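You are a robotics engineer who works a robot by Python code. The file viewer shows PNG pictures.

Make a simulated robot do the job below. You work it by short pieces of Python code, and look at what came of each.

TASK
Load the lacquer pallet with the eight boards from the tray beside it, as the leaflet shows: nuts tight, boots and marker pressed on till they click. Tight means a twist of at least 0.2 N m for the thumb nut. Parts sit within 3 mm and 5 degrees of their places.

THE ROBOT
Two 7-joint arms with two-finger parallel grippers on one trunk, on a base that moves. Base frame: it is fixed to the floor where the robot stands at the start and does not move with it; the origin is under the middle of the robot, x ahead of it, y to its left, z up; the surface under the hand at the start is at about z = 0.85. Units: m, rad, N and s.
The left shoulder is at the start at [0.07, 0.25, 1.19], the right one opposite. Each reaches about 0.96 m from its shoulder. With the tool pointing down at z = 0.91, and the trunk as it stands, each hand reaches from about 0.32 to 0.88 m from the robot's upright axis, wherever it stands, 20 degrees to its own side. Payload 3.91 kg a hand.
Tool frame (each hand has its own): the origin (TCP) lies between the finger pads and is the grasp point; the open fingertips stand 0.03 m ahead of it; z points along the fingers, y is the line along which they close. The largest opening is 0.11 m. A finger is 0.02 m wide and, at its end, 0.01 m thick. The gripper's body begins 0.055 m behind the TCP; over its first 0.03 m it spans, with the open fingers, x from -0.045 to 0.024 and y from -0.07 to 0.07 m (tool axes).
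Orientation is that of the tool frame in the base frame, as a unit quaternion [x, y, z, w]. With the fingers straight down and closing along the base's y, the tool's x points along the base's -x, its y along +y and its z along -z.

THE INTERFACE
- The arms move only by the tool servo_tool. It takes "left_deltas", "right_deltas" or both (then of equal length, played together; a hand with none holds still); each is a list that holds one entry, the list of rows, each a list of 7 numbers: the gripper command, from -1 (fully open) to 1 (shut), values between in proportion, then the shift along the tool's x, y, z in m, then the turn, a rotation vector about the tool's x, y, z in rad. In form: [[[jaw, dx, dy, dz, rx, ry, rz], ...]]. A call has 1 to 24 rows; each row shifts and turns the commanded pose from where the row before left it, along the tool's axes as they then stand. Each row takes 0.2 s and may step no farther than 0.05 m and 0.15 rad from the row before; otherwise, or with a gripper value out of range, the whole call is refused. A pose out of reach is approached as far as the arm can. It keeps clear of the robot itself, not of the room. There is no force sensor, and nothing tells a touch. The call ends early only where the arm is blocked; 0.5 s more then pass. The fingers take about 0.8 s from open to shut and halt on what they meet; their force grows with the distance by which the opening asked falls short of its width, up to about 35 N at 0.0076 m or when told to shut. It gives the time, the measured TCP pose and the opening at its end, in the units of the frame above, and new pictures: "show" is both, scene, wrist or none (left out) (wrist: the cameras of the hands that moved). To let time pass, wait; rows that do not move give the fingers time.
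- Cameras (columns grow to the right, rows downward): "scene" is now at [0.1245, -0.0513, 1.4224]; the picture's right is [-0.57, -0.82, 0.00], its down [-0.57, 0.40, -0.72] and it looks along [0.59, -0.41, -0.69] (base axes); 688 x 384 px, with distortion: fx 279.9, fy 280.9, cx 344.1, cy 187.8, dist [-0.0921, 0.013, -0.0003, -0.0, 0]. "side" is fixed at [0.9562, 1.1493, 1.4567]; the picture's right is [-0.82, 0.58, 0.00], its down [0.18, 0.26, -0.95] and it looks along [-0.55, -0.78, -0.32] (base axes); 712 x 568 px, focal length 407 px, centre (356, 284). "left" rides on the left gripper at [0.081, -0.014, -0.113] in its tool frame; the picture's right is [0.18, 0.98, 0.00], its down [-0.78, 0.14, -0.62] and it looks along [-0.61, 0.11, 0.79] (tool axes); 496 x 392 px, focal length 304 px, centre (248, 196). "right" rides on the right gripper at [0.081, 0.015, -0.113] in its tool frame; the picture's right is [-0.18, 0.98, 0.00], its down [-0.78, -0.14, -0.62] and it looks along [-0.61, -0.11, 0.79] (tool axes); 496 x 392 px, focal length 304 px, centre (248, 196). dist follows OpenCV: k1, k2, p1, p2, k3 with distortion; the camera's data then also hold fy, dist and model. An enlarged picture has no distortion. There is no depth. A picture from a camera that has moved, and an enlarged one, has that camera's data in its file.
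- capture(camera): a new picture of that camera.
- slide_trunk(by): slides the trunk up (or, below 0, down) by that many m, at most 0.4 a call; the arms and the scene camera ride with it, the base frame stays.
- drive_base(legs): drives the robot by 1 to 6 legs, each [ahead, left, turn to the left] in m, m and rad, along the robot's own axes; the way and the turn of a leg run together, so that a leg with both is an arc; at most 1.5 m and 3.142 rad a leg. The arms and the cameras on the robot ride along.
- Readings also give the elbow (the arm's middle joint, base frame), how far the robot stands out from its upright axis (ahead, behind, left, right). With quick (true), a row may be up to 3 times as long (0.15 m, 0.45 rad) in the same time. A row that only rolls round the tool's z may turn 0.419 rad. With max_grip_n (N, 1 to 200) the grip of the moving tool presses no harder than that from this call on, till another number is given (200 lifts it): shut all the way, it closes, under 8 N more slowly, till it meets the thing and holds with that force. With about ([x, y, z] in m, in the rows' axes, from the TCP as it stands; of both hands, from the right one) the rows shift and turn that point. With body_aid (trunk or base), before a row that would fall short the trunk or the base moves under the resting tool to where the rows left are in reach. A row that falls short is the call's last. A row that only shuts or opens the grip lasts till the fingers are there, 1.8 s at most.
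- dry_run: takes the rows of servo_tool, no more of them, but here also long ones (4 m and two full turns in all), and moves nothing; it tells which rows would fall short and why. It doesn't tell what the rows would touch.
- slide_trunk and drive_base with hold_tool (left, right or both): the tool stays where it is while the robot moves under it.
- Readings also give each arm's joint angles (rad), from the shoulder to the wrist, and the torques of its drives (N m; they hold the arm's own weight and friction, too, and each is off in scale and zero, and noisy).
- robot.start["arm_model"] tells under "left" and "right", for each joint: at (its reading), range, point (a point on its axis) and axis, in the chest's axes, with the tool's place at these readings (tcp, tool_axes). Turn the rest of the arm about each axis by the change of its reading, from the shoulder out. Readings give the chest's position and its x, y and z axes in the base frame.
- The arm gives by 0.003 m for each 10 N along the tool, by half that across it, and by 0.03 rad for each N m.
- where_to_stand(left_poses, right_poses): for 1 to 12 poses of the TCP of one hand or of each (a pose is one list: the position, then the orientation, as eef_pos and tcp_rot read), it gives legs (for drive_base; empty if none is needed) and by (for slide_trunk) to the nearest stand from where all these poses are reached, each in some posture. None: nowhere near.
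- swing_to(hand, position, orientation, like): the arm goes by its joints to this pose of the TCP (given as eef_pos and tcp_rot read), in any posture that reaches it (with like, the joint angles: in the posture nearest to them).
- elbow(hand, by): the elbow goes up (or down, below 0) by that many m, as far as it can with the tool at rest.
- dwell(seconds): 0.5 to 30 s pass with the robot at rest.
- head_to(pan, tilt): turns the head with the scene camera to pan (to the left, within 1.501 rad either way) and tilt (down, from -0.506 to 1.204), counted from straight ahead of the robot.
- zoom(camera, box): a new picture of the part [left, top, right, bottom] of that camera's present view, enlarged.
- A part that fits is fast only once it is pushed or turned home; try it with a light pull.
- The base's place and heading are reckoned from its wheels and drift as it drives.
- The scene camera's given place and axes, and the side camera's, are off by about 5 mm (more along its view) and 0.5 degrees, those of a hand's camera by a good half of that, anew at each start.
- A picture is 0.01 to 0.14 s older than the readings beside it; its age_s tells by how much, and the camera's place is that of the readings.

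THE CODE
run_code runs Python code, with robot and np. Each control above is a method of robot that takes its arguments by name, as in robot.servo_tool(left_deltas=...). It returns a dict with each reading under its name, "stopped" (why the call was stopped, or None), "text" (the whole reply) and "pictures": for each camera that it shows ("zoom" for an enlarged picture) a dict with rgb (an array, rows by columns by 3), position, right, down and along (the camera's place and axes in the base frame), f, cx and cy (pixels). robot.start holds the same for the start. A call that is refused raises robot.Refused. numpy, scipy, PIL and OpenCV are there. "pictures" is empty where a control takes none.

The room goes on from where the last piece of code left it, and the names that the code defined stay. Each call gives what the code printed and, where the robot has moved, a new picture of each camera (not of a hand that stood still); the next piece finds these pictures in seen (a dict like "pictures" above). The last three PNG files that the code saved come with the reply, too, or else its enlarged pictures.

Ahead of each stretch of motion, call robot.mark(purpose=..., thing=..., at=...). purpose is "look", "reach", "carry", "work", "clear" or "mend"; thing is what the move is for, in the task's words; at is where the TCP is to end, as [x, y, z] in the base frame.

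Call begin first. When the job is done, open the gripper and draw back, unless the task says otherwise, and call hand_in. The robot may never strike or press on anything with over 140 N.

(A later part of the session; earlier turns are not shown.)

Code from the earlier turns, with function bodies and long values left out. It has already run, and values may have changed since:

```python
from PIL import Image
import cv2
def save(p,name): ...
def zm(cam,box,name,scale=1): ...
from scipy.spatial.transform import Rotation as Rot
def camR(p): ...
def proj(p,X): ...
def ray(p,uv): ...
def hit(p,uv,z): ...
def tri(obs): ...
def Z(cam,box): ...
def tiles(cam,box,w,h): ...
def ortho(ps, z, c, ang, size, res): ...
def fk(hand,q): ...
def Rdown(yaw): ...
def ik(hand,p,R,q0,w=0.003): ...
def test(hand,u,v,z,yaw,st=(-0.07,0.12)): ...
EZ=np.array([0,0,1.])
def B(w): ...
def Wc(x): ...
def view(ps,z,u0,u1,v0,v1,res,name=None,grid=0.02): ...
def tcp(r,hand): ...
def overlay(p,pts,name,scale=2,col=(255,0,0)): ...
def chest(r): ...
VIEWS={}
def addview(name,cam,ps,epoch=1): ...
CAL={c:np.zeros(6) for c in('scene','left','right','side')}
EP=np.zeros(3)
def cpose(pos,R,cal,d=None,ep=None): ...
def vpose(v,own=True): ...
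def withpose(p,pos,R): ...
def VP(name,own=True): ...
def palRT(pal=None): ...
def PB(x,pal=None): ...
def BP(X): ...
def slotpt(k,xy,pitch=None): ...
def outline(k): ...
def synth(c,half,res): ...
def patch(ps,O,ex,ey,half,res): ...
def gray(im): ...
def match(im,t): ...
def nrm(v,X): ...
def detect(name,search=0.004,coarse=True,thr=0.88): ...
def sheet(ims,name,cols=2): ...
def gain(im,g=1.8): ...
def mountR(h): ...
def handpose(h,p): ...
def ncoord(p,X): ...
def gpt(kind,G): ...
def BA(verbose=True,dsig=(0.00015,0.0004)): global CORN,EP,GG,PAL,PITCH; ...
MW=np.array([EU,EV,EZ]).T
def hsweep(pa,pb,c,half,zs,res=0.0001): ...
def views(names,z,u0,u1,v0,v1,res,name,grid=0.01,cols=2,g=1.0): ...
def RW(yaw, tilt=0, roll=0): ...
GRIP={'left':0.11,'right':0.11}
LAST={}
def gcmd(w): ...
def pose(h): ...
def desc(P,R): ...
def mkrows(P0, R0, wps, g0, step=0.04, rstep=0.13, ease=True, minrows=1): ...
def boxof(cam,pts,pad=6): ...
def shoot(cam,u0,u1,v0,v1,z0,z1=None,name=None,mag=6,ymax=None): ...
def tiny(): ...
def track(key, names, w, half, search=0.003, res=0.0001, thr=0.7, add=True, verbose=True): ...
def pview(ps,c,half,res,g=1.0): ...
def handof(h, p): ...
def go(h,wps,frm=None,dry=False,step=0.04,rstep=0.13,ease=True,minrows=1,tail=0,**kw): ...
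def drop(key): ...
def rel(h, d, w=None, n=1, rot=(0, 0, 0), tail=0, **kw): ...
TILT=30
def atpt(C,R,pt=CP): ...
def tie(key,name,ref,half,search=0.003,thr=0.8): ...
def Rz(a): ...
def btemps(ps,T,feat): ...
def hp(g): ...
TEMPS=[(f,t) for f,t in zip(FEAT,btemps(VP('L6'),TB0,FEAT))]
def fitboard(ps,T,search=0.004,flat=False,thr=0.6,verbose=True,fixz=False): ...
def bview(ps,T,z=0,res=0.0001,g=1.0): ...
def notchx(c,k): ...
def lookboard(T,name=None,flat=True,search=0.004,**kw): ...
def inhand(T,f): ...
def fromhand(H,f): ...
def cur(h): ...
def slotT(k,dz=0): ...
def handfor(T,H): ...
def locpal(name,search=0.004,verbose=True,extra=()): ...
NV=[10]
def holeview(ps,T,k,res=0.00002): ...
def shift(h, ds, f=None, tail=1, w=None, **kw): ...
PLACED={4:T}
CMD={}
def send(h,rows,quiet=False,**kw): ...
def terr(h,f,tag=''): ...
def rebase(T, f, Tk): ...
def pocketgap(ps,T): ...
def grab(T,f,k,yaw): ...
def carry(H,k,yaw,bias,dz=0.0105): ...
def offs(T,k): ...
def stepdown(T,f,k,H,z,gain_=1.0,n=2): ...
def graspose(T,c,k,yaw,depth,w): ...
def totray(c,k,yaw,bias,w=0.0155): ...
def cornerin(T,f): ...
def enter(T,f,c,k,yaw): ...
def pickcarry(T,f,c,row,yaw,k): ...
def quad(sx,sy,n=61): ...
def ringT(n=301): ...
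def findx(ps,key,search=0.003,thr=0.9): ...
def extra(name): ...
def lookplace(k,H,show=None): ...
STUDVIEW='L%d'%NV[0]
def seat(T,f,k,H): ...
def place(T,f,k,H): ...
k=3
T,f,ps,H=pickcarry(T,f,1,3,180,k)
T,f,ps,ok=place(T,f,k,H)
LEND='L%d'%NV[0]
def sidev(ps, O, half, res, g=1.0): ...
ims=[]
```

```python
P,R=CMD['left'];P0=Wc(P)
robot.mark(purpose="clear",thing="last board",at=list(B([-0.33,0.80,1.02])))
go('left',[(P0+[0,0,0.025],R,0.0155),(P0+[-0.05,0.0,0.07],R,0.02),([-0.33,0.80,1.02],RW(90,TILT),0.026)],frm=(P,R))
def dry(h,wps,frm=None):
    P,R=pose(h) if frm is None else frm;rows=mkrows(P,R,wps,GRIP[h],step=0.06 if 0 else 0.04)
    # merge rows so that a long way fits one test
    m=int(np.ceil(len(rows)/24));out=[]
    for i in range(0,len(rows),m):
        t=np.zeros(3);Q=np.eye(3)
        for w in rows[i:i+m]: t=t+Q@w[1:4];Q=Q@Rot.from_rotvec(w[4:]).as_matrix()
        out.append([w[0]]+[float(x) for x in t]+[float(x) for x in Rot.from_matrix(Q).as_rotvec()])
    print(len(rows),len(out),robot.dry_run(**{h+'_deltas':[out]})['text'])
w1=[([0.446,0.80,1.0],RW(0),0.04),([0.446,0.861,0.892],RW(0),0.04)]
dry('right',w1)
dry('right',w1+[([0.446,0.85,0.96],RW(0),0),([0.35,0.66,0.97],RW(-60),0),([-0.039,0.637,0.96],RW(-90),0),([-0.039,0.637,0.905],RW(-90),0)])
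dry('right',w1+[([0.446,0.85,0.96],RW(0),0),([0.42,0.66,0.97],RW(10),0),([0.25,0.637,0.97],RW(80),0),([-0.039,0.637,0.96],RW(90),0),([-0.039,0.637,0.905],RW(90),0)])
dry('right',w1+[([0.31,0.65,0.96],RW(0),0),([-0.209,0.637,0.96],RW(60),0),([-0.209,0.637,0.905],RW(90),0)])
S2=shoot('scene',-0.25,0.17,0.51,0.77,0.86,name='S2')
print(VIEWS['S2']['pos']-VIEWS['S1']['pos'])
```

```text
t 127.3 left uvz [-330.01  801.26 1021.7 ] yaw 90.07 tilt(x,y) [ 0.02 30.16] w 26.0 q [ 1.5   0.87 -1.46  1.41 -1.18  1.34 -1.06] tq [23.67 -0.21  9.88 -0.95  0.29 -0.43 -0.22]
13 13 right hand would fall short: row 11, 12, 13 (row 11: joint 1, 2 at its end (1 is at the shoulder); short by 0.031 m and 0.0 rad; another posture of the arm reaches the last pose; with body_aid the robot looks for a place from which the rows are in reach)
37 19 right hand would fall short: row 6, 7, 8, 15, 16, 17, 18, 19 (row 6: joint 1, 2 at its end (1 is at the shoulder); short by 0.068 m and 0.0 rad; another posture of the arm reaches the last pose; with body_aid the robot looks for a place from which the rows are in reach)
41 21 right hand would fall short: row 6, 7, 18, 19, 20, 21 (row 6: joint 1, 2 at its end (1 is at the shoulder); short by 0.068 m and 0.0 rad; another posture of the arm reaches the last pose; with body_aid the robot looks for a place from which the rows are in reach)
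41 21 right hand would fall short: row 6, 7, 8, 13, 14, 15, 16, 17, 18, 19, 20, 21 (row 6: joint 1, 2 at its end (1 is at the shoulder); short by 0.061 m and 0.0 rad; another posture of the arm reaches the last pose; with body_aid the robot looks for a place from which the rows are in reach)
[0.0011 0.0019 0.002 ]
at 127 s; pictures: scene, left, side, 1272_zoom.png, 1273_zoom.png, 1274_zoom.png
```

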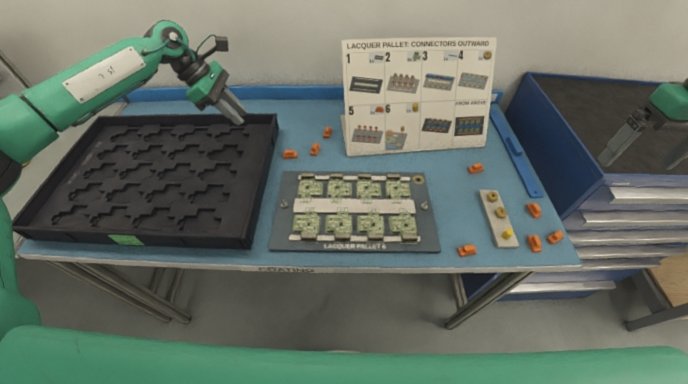

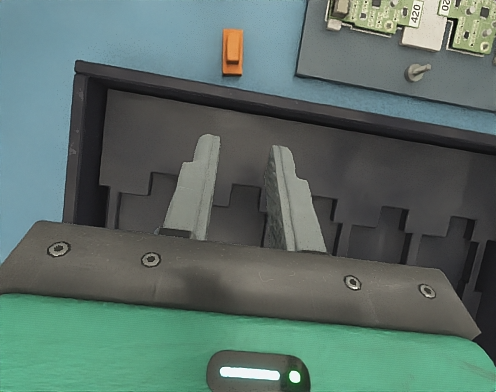

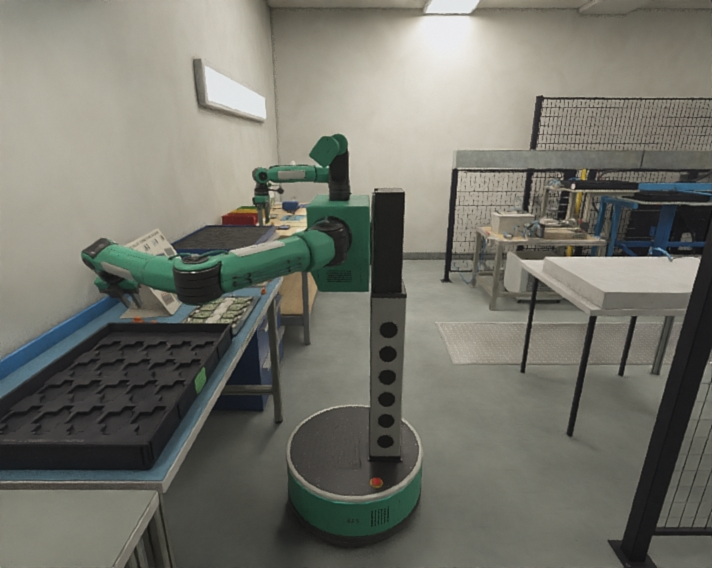

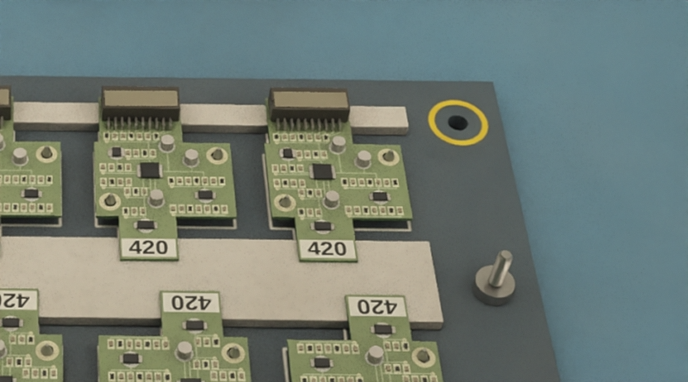

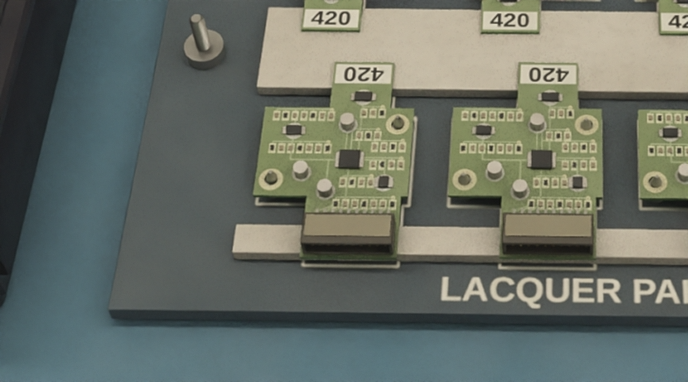

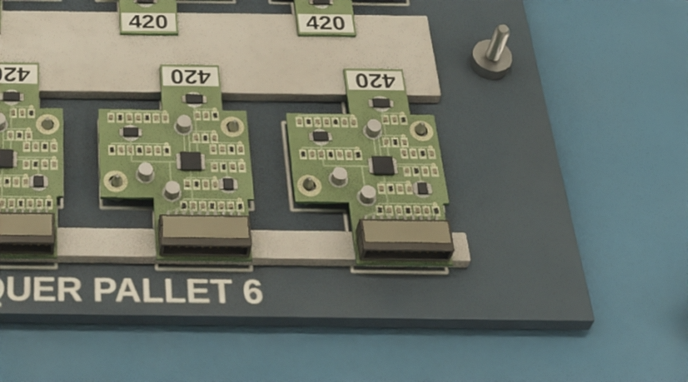

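```python
rr=LAST['left'];CH,CA=np.array(rr['chest position']),np.array(rr['chest axes'])
def ikw(h,w,R,q0): return ik(h,CA@(B(w)-CH),CA@R,np.array(q0,float),w=0.001)
def fkw(h,q):
    P,R,pts,ax=fk(h,q);return Wc(CH+CA.T@P),CA.T@R,Wc(CH+pts@CA),ax@CA
qs=[1.5,0.9,-1.57,1.3,1.6,-1.6,0.2]
for w,y in(([0.446,0.74,1.08],0),([0.446,0.861,0.892],0),([-0.039,0.637,0.905],-90),([-0.039,0.637,0.905],90),([-0.209,0.637,0.91],60),([0.131,0.637,0.91],60),([0.31,0.65,0.895],0),([0.21,0.52,0.89],90)):
    q,e=ikw('right',w,RW(y),qs);print(w,y,q.round(2),round(e,4),fkw('right',q)[2][3])
q1,_=ikw('right',[0.446,0.74,1.08],RW(0),qs);q0=np.array(rr['right_joint angles'])
for t in np.linspace(0,1,9):
    P,R,pts,_=fkw('right',q0+(q1-q0)*t);print(round(t,2),P,(MW.T@R)[:,2],'elbow',pts[3])
ps=locpal('S2',extra=extra('S2'))
for kk in range(8):
    Tt=fitboard(ps,slotT(kk,0.0003),search=0.002,flat=True,fixz=True,verbose=False,thr=0.5);print(kk,(offs(Tt,kk)[0]*1000).round(2),(offs(PLACED[kk],kk)[0]*1000).round(2))
tiny()
```

```text
[0.446, 0.74, 1.08] 0 [ 1.83  1.08 -1.75  1.38  1.68 -1.64  0.28] 0.0 [0.5303 0.3803 1.2418]
[0.446, 0.861, 0.892] 0 [ 1.65  0.63 -2.29  0.73  2.15 -1.2  -0.05] 0.0 [0.4124 0.5138 1.2069]
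[-0.039, 0.637, 0.905] -90 [ 1.71  0.31 -2.    1.79  1.63 -1.17  2.99] 0.0 [0.2949 0.5669 1.2395]
[-0.039, 0.637, 0.905] 90 [ 1.71  0.31 -2.    1.79  1.63 -1.17 -0.15] 0.0 [0.2949 0.5669 1.2395]
[-0.209, 0.637, 0.91] 60 [ 1.71 -0.11 -1.97  1.44  1.77 -1.18  0.41] 0.0 [0.1302 0.5792 1.2373]
[0.131, 0.637, 0.91] 60 [ 1.75  0.72 -2.05  1.95  1.56 -1.19  0.14] 0.0 [0.4408 0.4889 1.2392]
[0.31, 0.65, 0.895] 0 [ 1.82  1.05 -2.18  1.86  1.58 -1.16  0.75] 0.0 [0.5264 0.3888 1.234 ]
[0.21, 0.52, 0.89] 90 [ 1.82  1.03 -2.24  2.29  1.36 -1.15 -0.32] 0.0 [0.5223 0.3953 1.2355]
0.0 [0.4123 0.543  1.1545] [ 0.0009  0.003  -1.    ] elbow [0.5565 0.2012 1.339 ]
0.12 [0.4606 0.541  1.1363] [-0.0842  0.0388 -0.9957] elbow [0.571  0.1766 1.296 ]
0.25 [0.4898 0.5469 1.1065] [-0.1696  0.0611 -0.9836] elbow [0.5803 0.172  1.2501]
0.38 [0.4998 0.5646 1.0732] [-0.2418  0.0654 -0.9682] elbow [0.5844 0.1868 1.209 ]
0.5 [0.4937 0.5935 1.0449] [-0.2866  0.0517 -0.9567] elbow [0.5832 0.2178 1.1793]
0.62 [0.4775 0.6299 1.028 ] [-0.2912  0.0263 -0.9563] elbow [0.5769 0.2596 1.1661]
0.75 [0.459  0.6692 1.0266] [-0.2461  0.0009 -0.9693] elbow [0.5657 0.3054 1.1723]
0.88 [0.4464 0.7072 1.0432] [-0.1477 -0.0107 -0.989 ] elbow [0.55   0.348  1.1982]
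1.0 [0.446  0.74   1.0799] [ 0.  0. -1.] elbow [0.5303 0.3803 1.2418]
S2 offset [0. 0.] corners 8
  locpal n 21 med res 0.17 max 0.97 d [ 0.51 -0.09  0.09] [-0.006  0.005  0.013]
0 [ 0.15 -0.39  0.31] [ 0.02 -0.28  0.32]
1 [ 0.   -0.38  0.32] [-0.11 -0.09  0.58]
2 [-0.37 -0.15  0.31] [-0.43  0.23  0.49]
3 [-0.46  0.25  0.31] [-0.41  0.43  0.28]
4 [-0.13 -0.33  0.33] [-0.2  -0.43  0.4 ]
5 [0.3  0.57 0.33] [0.18 0.49 0.28]
6 [-0.5   0.36  0.3 ] [-0.36  0.41  0.22]
7 [ 0.37 -0.52  0.3 ] [ 0.46 -0.42  0.34]
at 127 s; pictures: t.png
```

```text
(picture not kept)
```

```python
def und(p,uv):
    K=np.array([[p['f'],0,p['cx']],[0,p.get('fy',p['f']),p['cy']],[0,0,1]]);x=cv2.undistortPoints(np.array([[uv]],float),K,p.get('dist',np.zeros(5)))[0,0]
    return x*p['f']+[p['cx'],p['cy']]
def corr(p,cam,ep=None):
    pos,R=cpose(p['position'],camR(p),CAL[cam],None,ep);return withpose(p,pos,R)
pa=corr(Z('scene',[470,25,660,200]),'scene');pb=Z('side',[105,205,305,345]);pc=corr(Z('scene',[325,25,515,165]),'scene')
for p,n in((pa,'a.png'),(pb,'b.png'),(pc,'c.png')): Image.fromarray(cv2.resize(p['rgb'],None,fx=2,fy=2,interpolation=cv2.INTER_CUBIC)).save(n)
print(pa['rgb'].shape,pb['rgb'].shape,pc['rgb'].shape)
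```

```text
(382, 688, 3) (568, 712, 3) (382, 688, 3)
at 127 s; pictures: a.png, b.png, c.png
```

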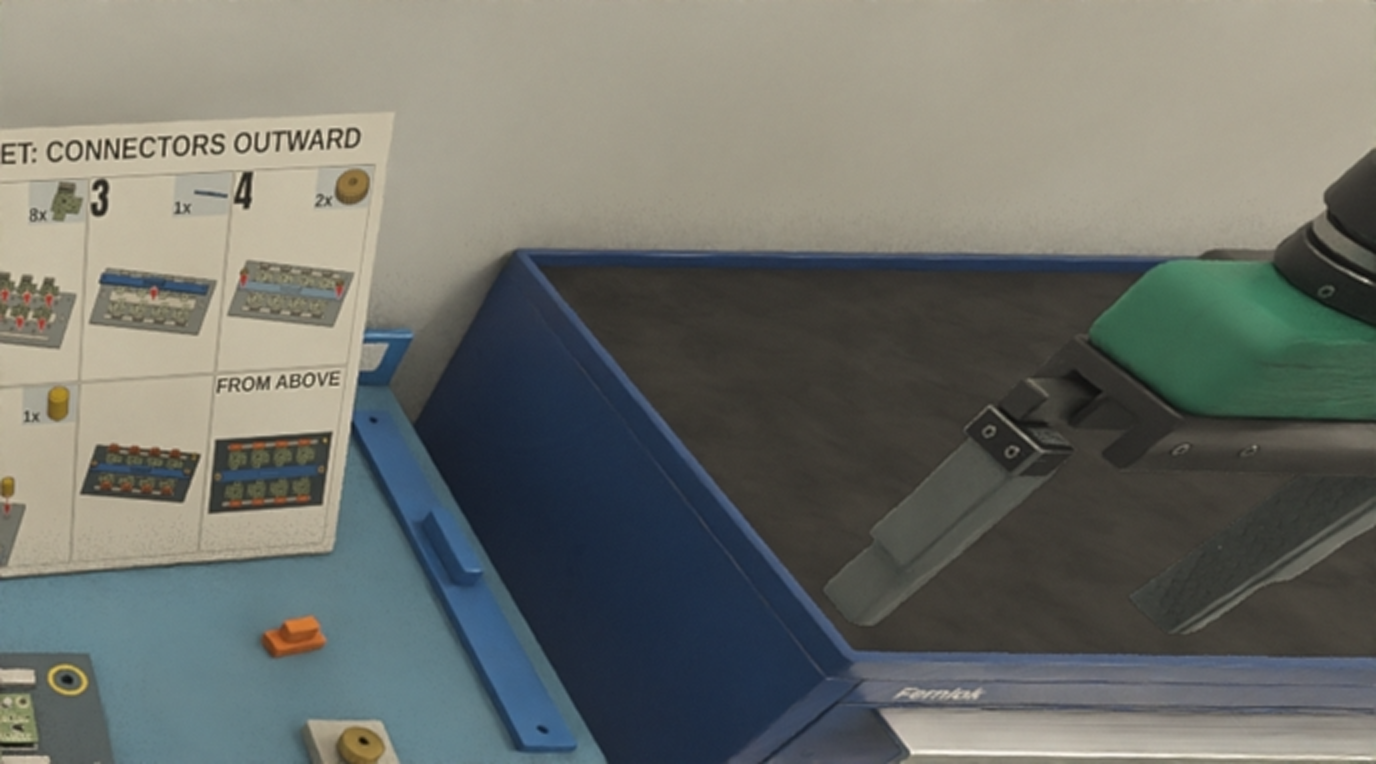

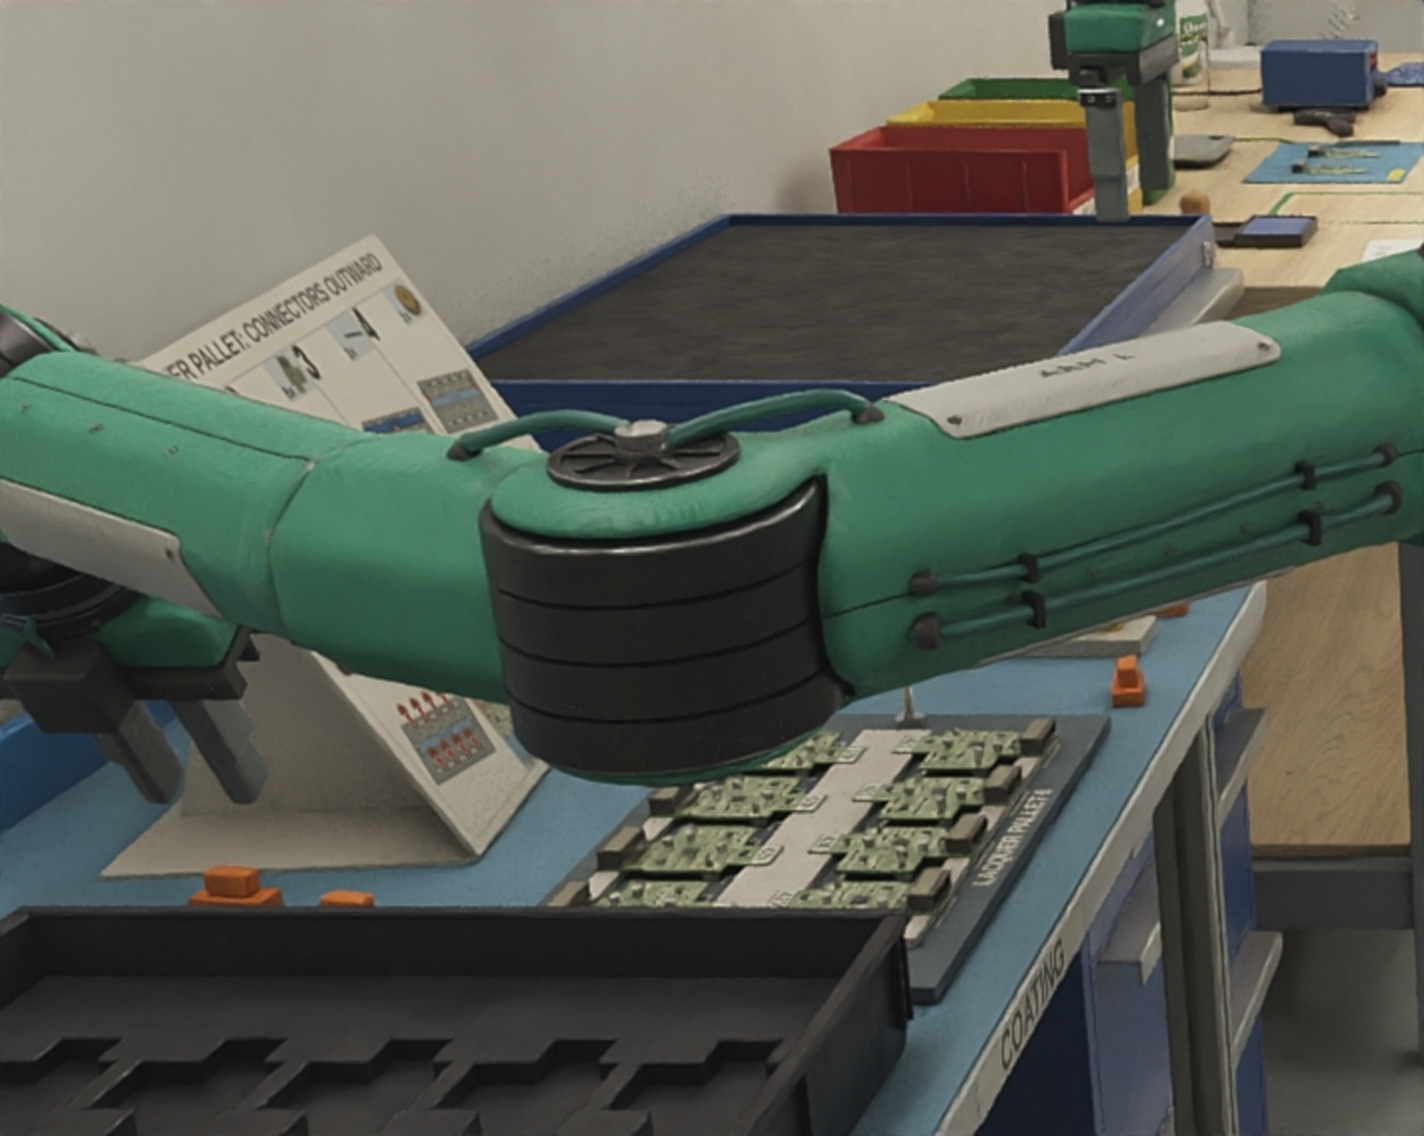

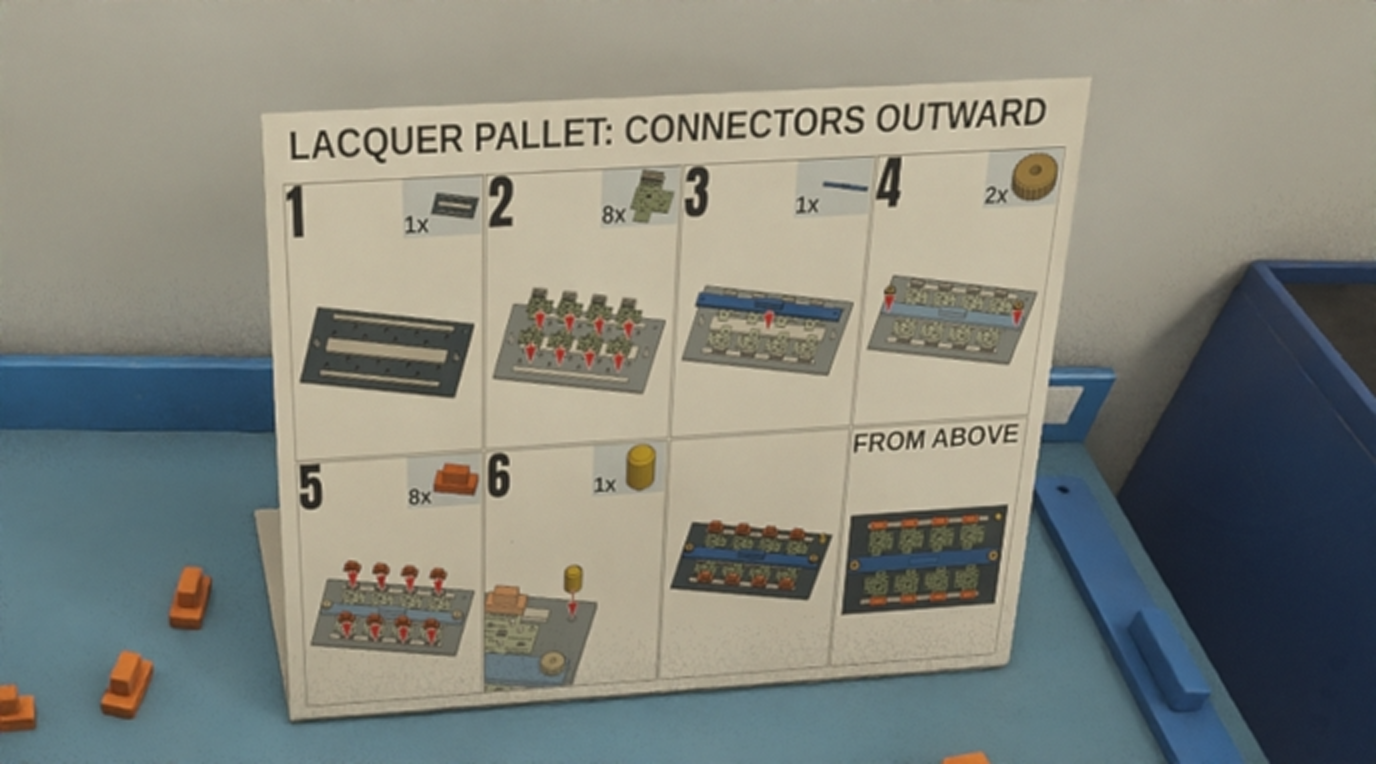

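```python
pbs=corr(pb,'side',EP)
r1_,r2_=ray(pa,(260,125)),ray(pa,(426,327.5));n=np.cross(r1_,r2_);d=ray(pbs,(350,190.5));X=pbs['position']+d*((pa['position']-pbs['position'])@n)/(d@n)
print('cabinet rim',Wc(X),'back',Wc(hit(pa,(260,125),X[2])),'front',Wc(hit(pa,(426,327.5),X[2])))
X,e=tri([(pc,(545.5,38.5)),(pbs,(187,117.5))]);print('leaflet top right',Wc(X),e);ztop=X[2]
print('top left',Wc(hit(pc,(131,57),ztop)),'bottom left',Wc(hit(pc,(145,360),0.851)),'bottom right',Wc(hit(pc,(505,332),0.851)),'foot back left',Wc(hit(pc,(127.5,255),0.851)))
# tie the right camera's first picture to the scene camera
for key,w,hf in ((('r',0),[0.4455,0.6895,0.858],(0.006,0.006)),(('r',1),[0.287,0.694,0.862],(0.004,0.004)),(('r',2),[0.336,0.694,0.862],(0.004,0.004)),(('r',3),[0.304,0.673,0.876],(0.005,0.005)),(('r',4),[0.312,0.624,0.876],(0.005,0.005)),(('r',5),[0.308,0.562,0.888],(0.008,0.008))):
    track(key,['R1','S1','R0','S0'],w,hf,search=0.006,add=False,thr=0.6)
views(['S1','R1','S0'],0.876,0.40,0.49,0.80,0.92,0.0002,'a.png',cols=3,g=1.3)
```

```text
cabinet rim [0.5484 0.905  0.9681] back [0.5487 1.1147 0.9681] front [0.548  0.6605 0.9681]
leaflet top right [0.3462 1.0238 1.1118] [0.00018078499377504077, 0.00018078499377523446]
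top left [-0.075   0.9701  1.1118] bottom left [-0.0568  0.8173  0.851 ] bottom right [0.3647 0.8706 0.851 ] foot back left [-0.0801  1.0073  0.851 ]
('r', 0) [445.56 690.45 856.77] [('R1', 1, 0.26), ('S1', 0.98, 0.29), ('S0', 0.98, 0.22)]
('r', 1) [286.58 694.93 860.89] [('R1', 1, 0.28), ('S1', 0.87, 0.13), ('R0', 0.87, 0.14), ('S0', 0.89, 0.25)]
('r', 2) [335.64 695.19 860.66] [('R1', 1, 0.39), ('S1', 0.99, 0.27), ('R0', 0.99, 0.12), ('S0', 0.98, 0.33)]
('r', 3) [303.64 674.22 874.58] [('R1', 1, 0.41), ('S1', 0.85, 0.23), ('R0', 0.82, 0.25), ('S0', 0.86, 0.11)]
('r', 4) [311.79 624.43 875.42] [('R1', 1, 0.19), ('S1', 0.7, 0.29), ('S0', 0.63, 0.06)]
('r', 5) [306.78 563.35 883.12] [('R1', 1, 0.11), ('S1', 0.75, 0.23), ('S0', 0.63, 0.15)]
at 127 s; pictures: a.png
```

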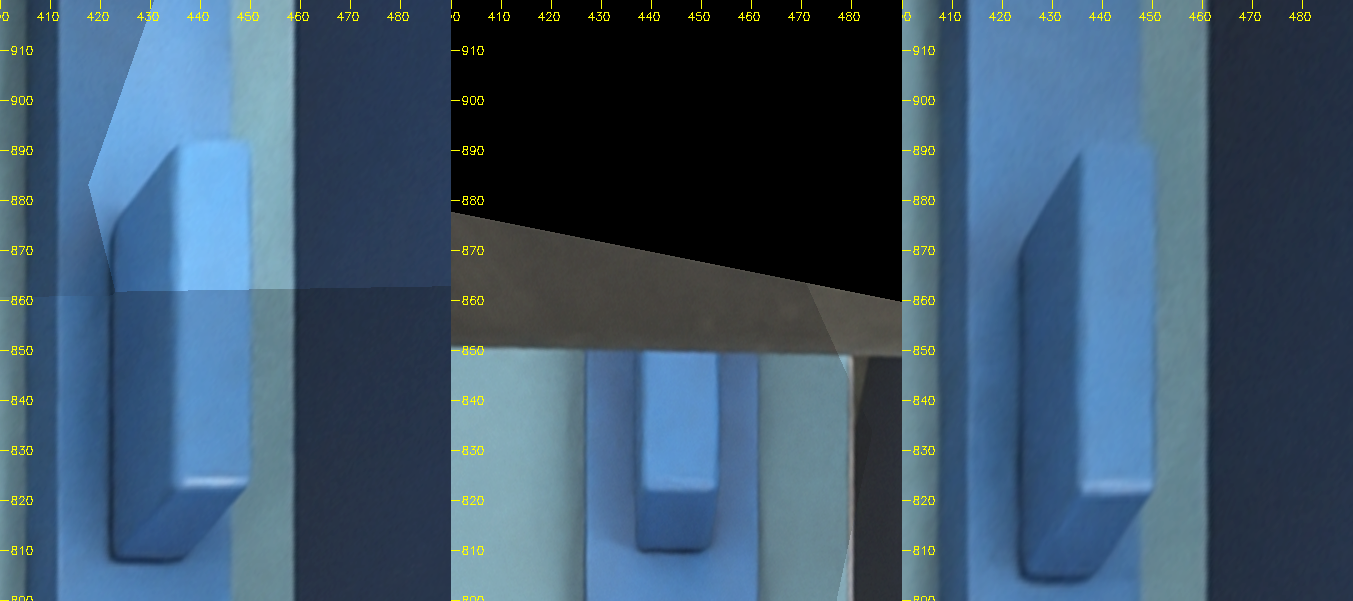

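```python
wv=[0.435,0.73,1.10];q1,_=ikw('right',wv,RW(0),qs)
robot.mark(purpose="reach",thing="clamp bar",at=list(B([0.4456,0.8605,0.89])))
r=robot.swing_to(hand="right",position=[float(x) for x in B(wv)],orientation=[float(x) for x in Rot.from_matrix(RW(0)).as_quat()],like=[float(x) for x in q1]);print(r['text'])
CMD['right']=[B(wv),RW(0)];print(desc(*pose('right')))
shoot('right',0.27,0.49,0.66,0.92,0.857,name='R2',mag=5)
w1=[([0.446,0.84,1.0],RW(0),0.05),([0.4456,0.8605,0.93],RW(0),0.034)]
dry('right',w1+[([0.446,0.861,0.89],RW(0),0),([0.446,0.855,0.94],RW(0),0),([0.44,0.75,0.95],RW(3),0),([0.385,0.665,0.95],RW(30),0),([0.25,0.64,0.95],RW(70),0),([-0.039,0.637,0.945],RW(90),0),([-0.039,0.637,0.905],RW(90),0)]);tiny()
```

```text
time: 132.7
left_eef_pos: [0.8458, -0.185, 1.0228]
left_tcp_rot: [-0.448, 0.855, -0.121, -0.229]
left_grip_width: 0.026
left_joint angles: [1.503, 0.874, -1.473, 1.415, -1.171, 1.332, -1.061]
left_joint torques: [23.3, -0.14, 9.96, -1.02, 0.35, -0.37, -0.25]
left_elbow: [0.7294, 0.2235, 1.1753]
right_eef_pos: [0.3523, -0.7732, 1.1001]
right_tcp_rot: [0.299, 0.954, -0.001, 0.001]
right_grip_width: 0.11
right_joint angles: [1.796, 1.101, -1.632, 1.456, 1.653, -1.717, 0.34]
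right_joint torques: [19.26, -4.86, 11.04, -0.36, 0.09, 0.13, -0.34]
right_elbow: [-0.0004, -0.6522, 1.2334]
trunk travel left (down, up): [-0.629, 0.311]
robot x, y, heading: [0.1367, -0.0153, -0.626]
stands out: [0.732, 0.29, 0.618, 0.666]
chest position: [0.1391, -0.0182, 1.1918]
chest axes: [[0.8114, -0.5845, -0.004], [0.5845, 0.8114, 0.0004], [0.003, -0.0026, 1.0]]
head pan, tilt: [0.028, 0.899]
uvz [ 434.24  728.31 1099.69] yaw -0.05 tilt(x,y) [0.01 0.08]
32 16 every row is in reach
at 133 s; pictures: scene, right, side, t.png
```

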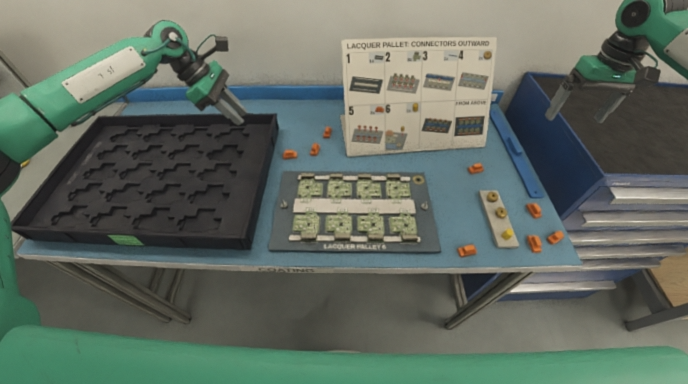

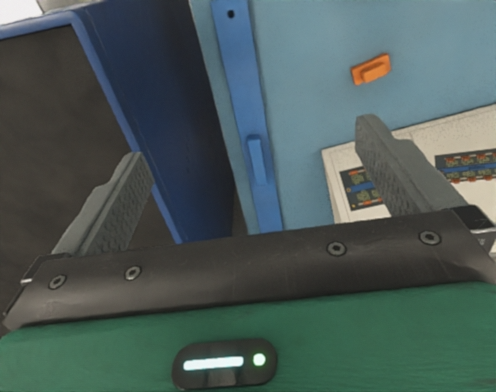

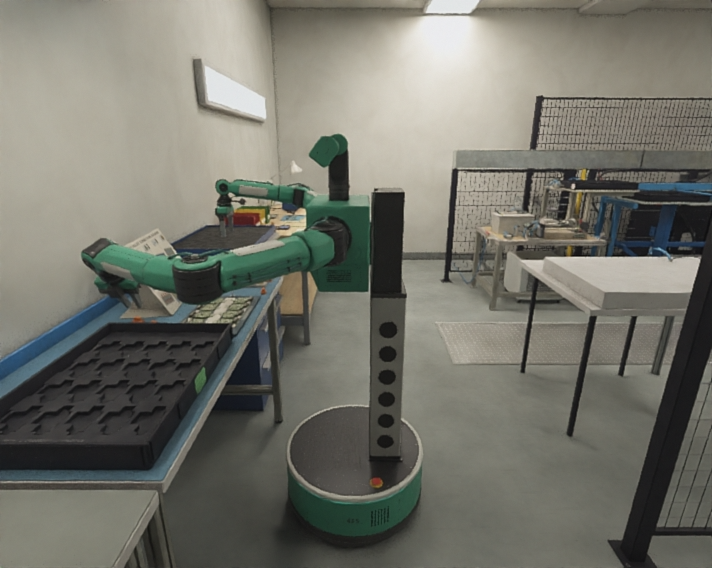

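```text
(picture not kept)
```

```python
r=go('right',[([0.445,0.835,1.0],RW(0),0.05),([0.4456,0.8605,0.945],RW(0),0.034),([0.4456,0.8605,0.915],RW(0),0.034)],frm=tuple(CMD['right']),tail=1)
shoot('right',0.42,0.47,0.78,0.96,0.857,0.875,name='R3',mag=5);print(desc(*handof('right',VP('R3')[0])))
views(['R2','R3'],0.857,0.41,0.48,0.67,0.96,0.00025,'a.png',cols=2,g=1.3,grid=0.02)
views(['R2','R3'],0.873,0.42,0.47,0.81,0.91,0.000125,'b.png',cols=2,g=1.3)
```

```text
t 134.8 right uvz [447.05 859.8  916.04] yaw -0.08 tilt(x,y) [0.07 0.34] w 33.7 q [ 1.46  0.73 -1.62  0.8   1.6  -1.43  0.05] tq [26.2   0.21  8.02  0.29  0.05  0.18 -0.32]
uvz [447.05 859.8  916.04] yaw -0.08 tilt(x,y) [0.07 0.34]
at 135 s; pictures: scene, right, side, a.png, b.png
```

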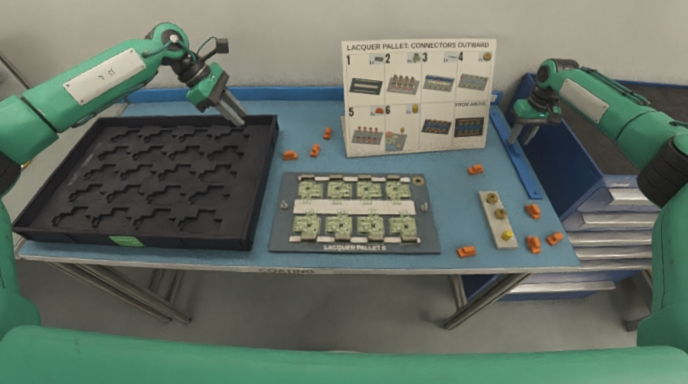

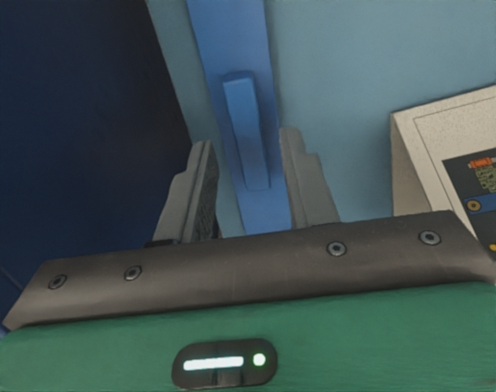

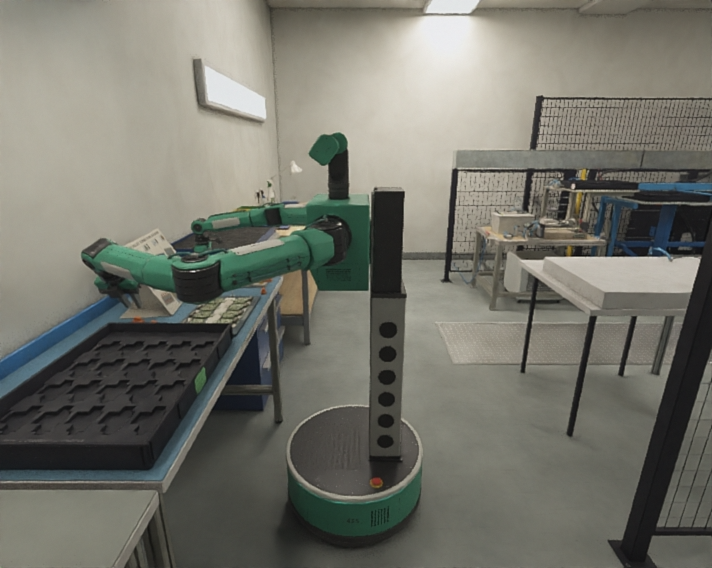

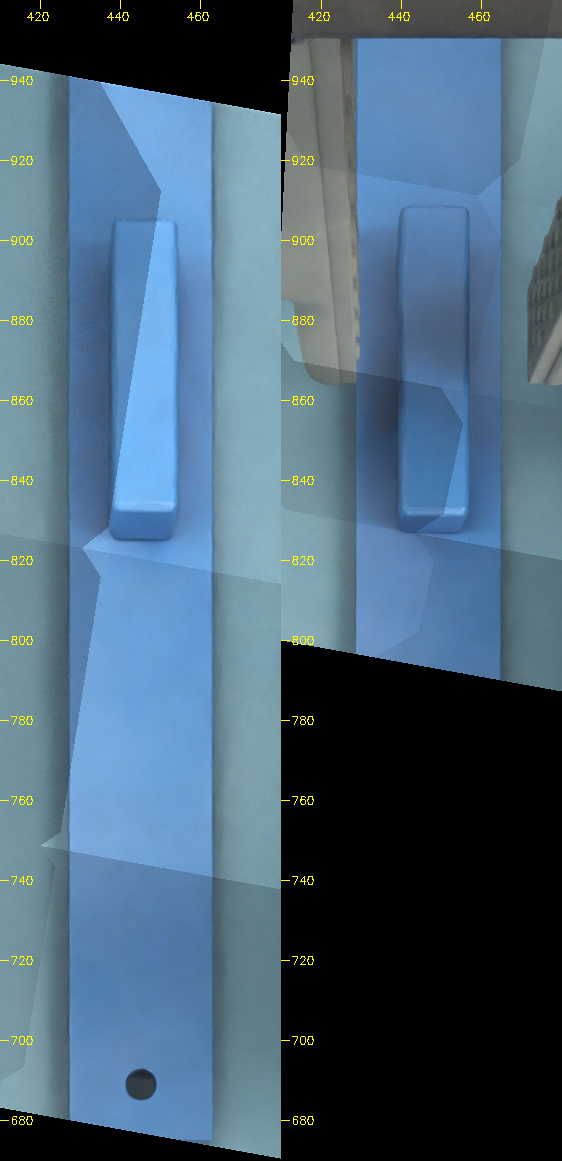

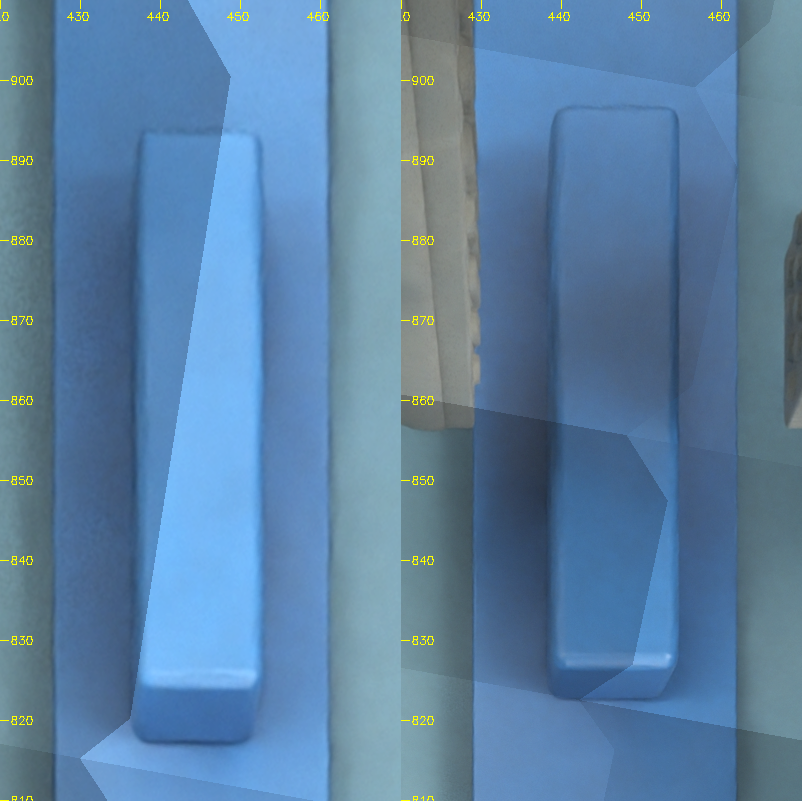

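```python
shift('right',[[-0.0002,0.001,-0.011],[0,0,-0.010],[0,0,-0.0052]],tail=0,quiet=True)
r=rel('right',[0,0,0],w=0.0,max_grip_n=35)
def edgepos(prof,res,sign=0):
    g=np.gradient(cv2.GaussianBlur(prof[None].astype(np.float32),(0,0),1.5)[0]);g=np.abs(g) if sign==0 else g*sign
    i=int(np.clip(g[3:-3].argmax()+3,1,len(g)-2));return (i+(g[i-1]-g[i+1])/(2*(g[i-1]-2*g[i]+g[i+1])-1e-9)-(len(g)-1)/2)*res,g[i]
def barview(ps,T,name=None,res=0.0002,L=0.11,z=0):
    im=gain(patch(ps,T[1]+T[0]@[0,0,z],T[0][:,0],T[0][:,1],(L,0.03),res),1.3)
    for y in(-0.018,0.018):
        for x in np.arange(-L,L,0.01): cv2.line(im,(int(round((x+L)/res)),int(round((0.03-y)/res))),(int(round((x+L+0.002)/res)),int(round((0.03-y)/res))),(255,0,0),1)
    for x in(-0.034,0.034): cv2.line(im,(int(round((x+L)/res)),int((0.03-0.012)/res)),(int(round((x+L)/res)),int((0.03-0.006)/res)),(255,0,0),1)
    if name: Image.fromarray(im).save(name)
    return im
shoot('right',0.42,0.47,0.77,0.96,0.857,0.875,name='R4',mag=5);f=handof('right',VP('R4')[0]);print(desc(*f))
# bar frame: x along the bar toward the camera side, z up, origin on its top face
Tb=(MW@Rz(-90),B([Wc(f[0])[0],Wc(f[0])[1],0.857]))
barview(VP('R4'),Tb,'a.png',0.000125,0.085)
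```

```text
t 136.2 right uvz [446.2  861.35 888.18] yaw -0.08 tilt(x,y) [-0.03 -0.06] w 15.6 q [ 1.42  0.72 -1.61  0.77  1.59 -1.38  0.04] tq [25.5   0.96  8.18  0.17  0.18  0.08 -0.41]
uvz [446.2  861.35 888.18] yaw -0.08 tilt(x,y) [-0.03 -0.06]
at 136 s; pictures: scene, right, side, a.png
```

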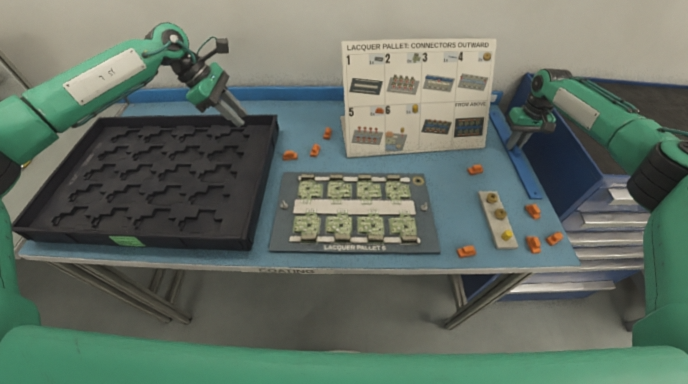

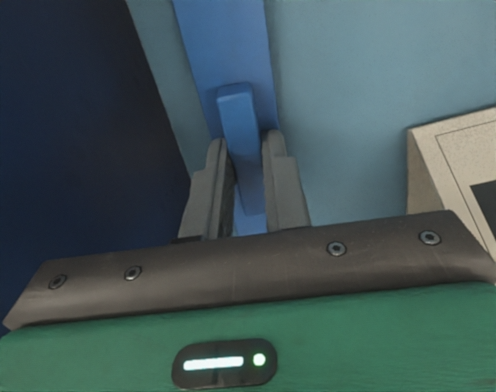

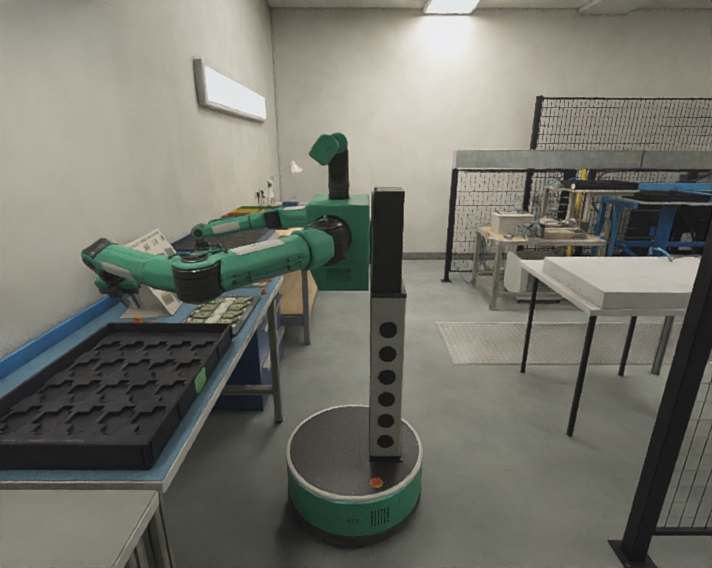

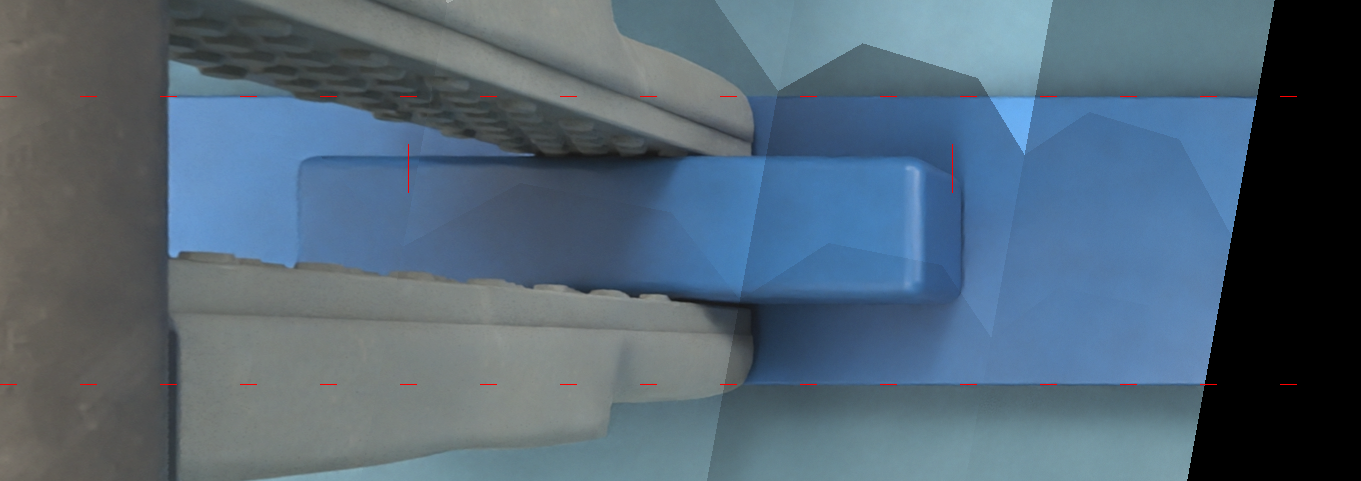

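```python
Tb=(Tb[0],Tb[1]+Tb[0]@[0.00035,0,0]);HB=inhand(Tb,f);print(HB)
def barT(z): R,t=palRT();return R,PB([0,0,z])
pe,Re=handfor(barT(0.025+0.0075+0.006),HB);P,R=CMD['right'];P0=Wc(P);print(pe,Wc(f[0]-P)*1000)
robot.mark(purpose="carry",thing="clamp bar onto the studs",at=list(B(handfor(barT(0.0155),HB)[0])))
wps=[(P0+[0,0,0.02],R,0),([0.445,0.835,0.945],RW(0),0),([0.435,0.745,0.955],RW(4),0),([0.375,0.665,0.955],RW(30),0),([0.23,0.64,0.955],RW(68),0),([0.04,0.637,0.953],Re,0),(pe+[0,0,0.012],Re,0),(pe,Re,0)]
r=go('right',wps,frm=(P,R),step=0.035,rstep=0.11,tail=2)
def locboards(name,ks=range(8),verbose=True,search=0.003,more=()):
    # place a view by the seated boards and the pallet's marks
    v=VIEWS[name];ps=VP(name);ex=list(extra(name))+list(more)
    for kk in ks:
        T=BOARD[kk]
        for (x,y),tm in TEMPS:
            O=T[1]+T[0]@[x,y,0]
            if (O-ps[0]['position'])@ps[0]['along']<0.05: continue
            im=patch(ps,O,T[0][:,0],T[0][:,1],(0.0042+search,0.0036+search),0.0001)
            if (im.max(2)==0).mean()>0.3: continue
            o,s=match(hp(gray(im)),hp(tm))
            if s>0.65: ex.append((O,nrm(v,O+T[0][:,:2]@o*0.0001)))
    return locpal(name,extra=ex,verbose=verbose)
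BOARD={}
for kk in range(8):
    d,a=offs(PLACED[kk],kk);S=slotT(kk,0.0003);Rn=Rz(a)@S[0];c=np.array([0,0.05,0]);BOARD[kk]=(Rn,S[1]+S[0]@c+B([d[0],d[1],0])-Rn@c)
shoot('right',-0.15,0.06,0.53,0.74,0.867,0.90,name='R5',mag=5);ps=locboards('R5');f=handof('right',ps[0]);Tb=fromhand(HB,f);terr('right',f)
def barstate(Tb):
    print('  bar holes vs studs',[(BP(Tb[1]+Tb[0]@[s*0.17,0,0])*1000-[s*170,0,0]).round(2) for s in(-1,1)])
barstate(Tb);barview(ps,Tb,'a.png',0.000125,0.085)
shoot('scene',-0.25,0.17,0.51,0.77,0.86,0.9,name='S3');sp=locboards('S3')
shoot('left',-0.24,-0.12,0.55,0.75,0.86,0.9,name='Lp1');lp=locboards('Lp1',[0,4])
def endviews(Tb,name):
    ims=[]
    for ps,s in((sp,-1),(sp,1),(lp,-1)):
        O=Tb[1]+Tb[0]@[s*0.17,0,0];im=gain(patch(ps,O,Tb[0][:,0],Tb[0][:,1],(0.022,0.024),0.0001),1.3)
        cv2.circle(im,(220,240),38,(255,0,0),1);cv2.drawMarker(im,(220,240),(255,0,0),cv2.MARKER_CROSS,10,1);ims.append(im)
    sheet(ims,name,3)
endviews(Tb,'b.png')
```

```text
(array([[ 1.    , -0.0014, -0.0011],
       [-0.0014, -1.    ,  0.0006],
       [-0.0011, -0.0006, -1.    ]]), array([ 0.0004, -0.    ,  0.0312]))
[-0.0395  0.6371  0.9293] [ 0.838  -0.3015 -0.6292]
t 143.0 right uvz [-39.5  636.4  929.22] yaw 89.77 tilt(x,y) [-0.25  0.23] w 15.6 q [ 1.48  0.38 -1.65  1.82  1.46 -1.48 -0.14] tq [24.71 -1.48 12.42  1.61  0.14  0.07 -0.45]
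R5 offset [0. 0.] corners 1
  locpal n 38 med res 0.80 max 57.93 d [1.14 0.22 0.04] [-0.06  -0.006 -0.028]
  track err  [-0.76  0.2  -0.05] rot [-0.18 -0.33 -0.21]
  bar holes vs studs [array([-0.57,  0.72, 37.46]), array([-0.58, -0.51, 39.44])]
S3 offset [0. 0.] corners 3
  locpal n 87 med res 0.25 max 1.94 d [ 0.26 -0.61 -0.15] [ 0.005 -0.023  0.03 ]
Lp1 offset [0. 0.] corners 0
  locpal n 15 med res 0.61 max 3.64 d [ 0.5  -0.11 -0.24] [0.011 0.003 0.008]
at 143 s; pictures: scene, right, side, a.png, b.png
```

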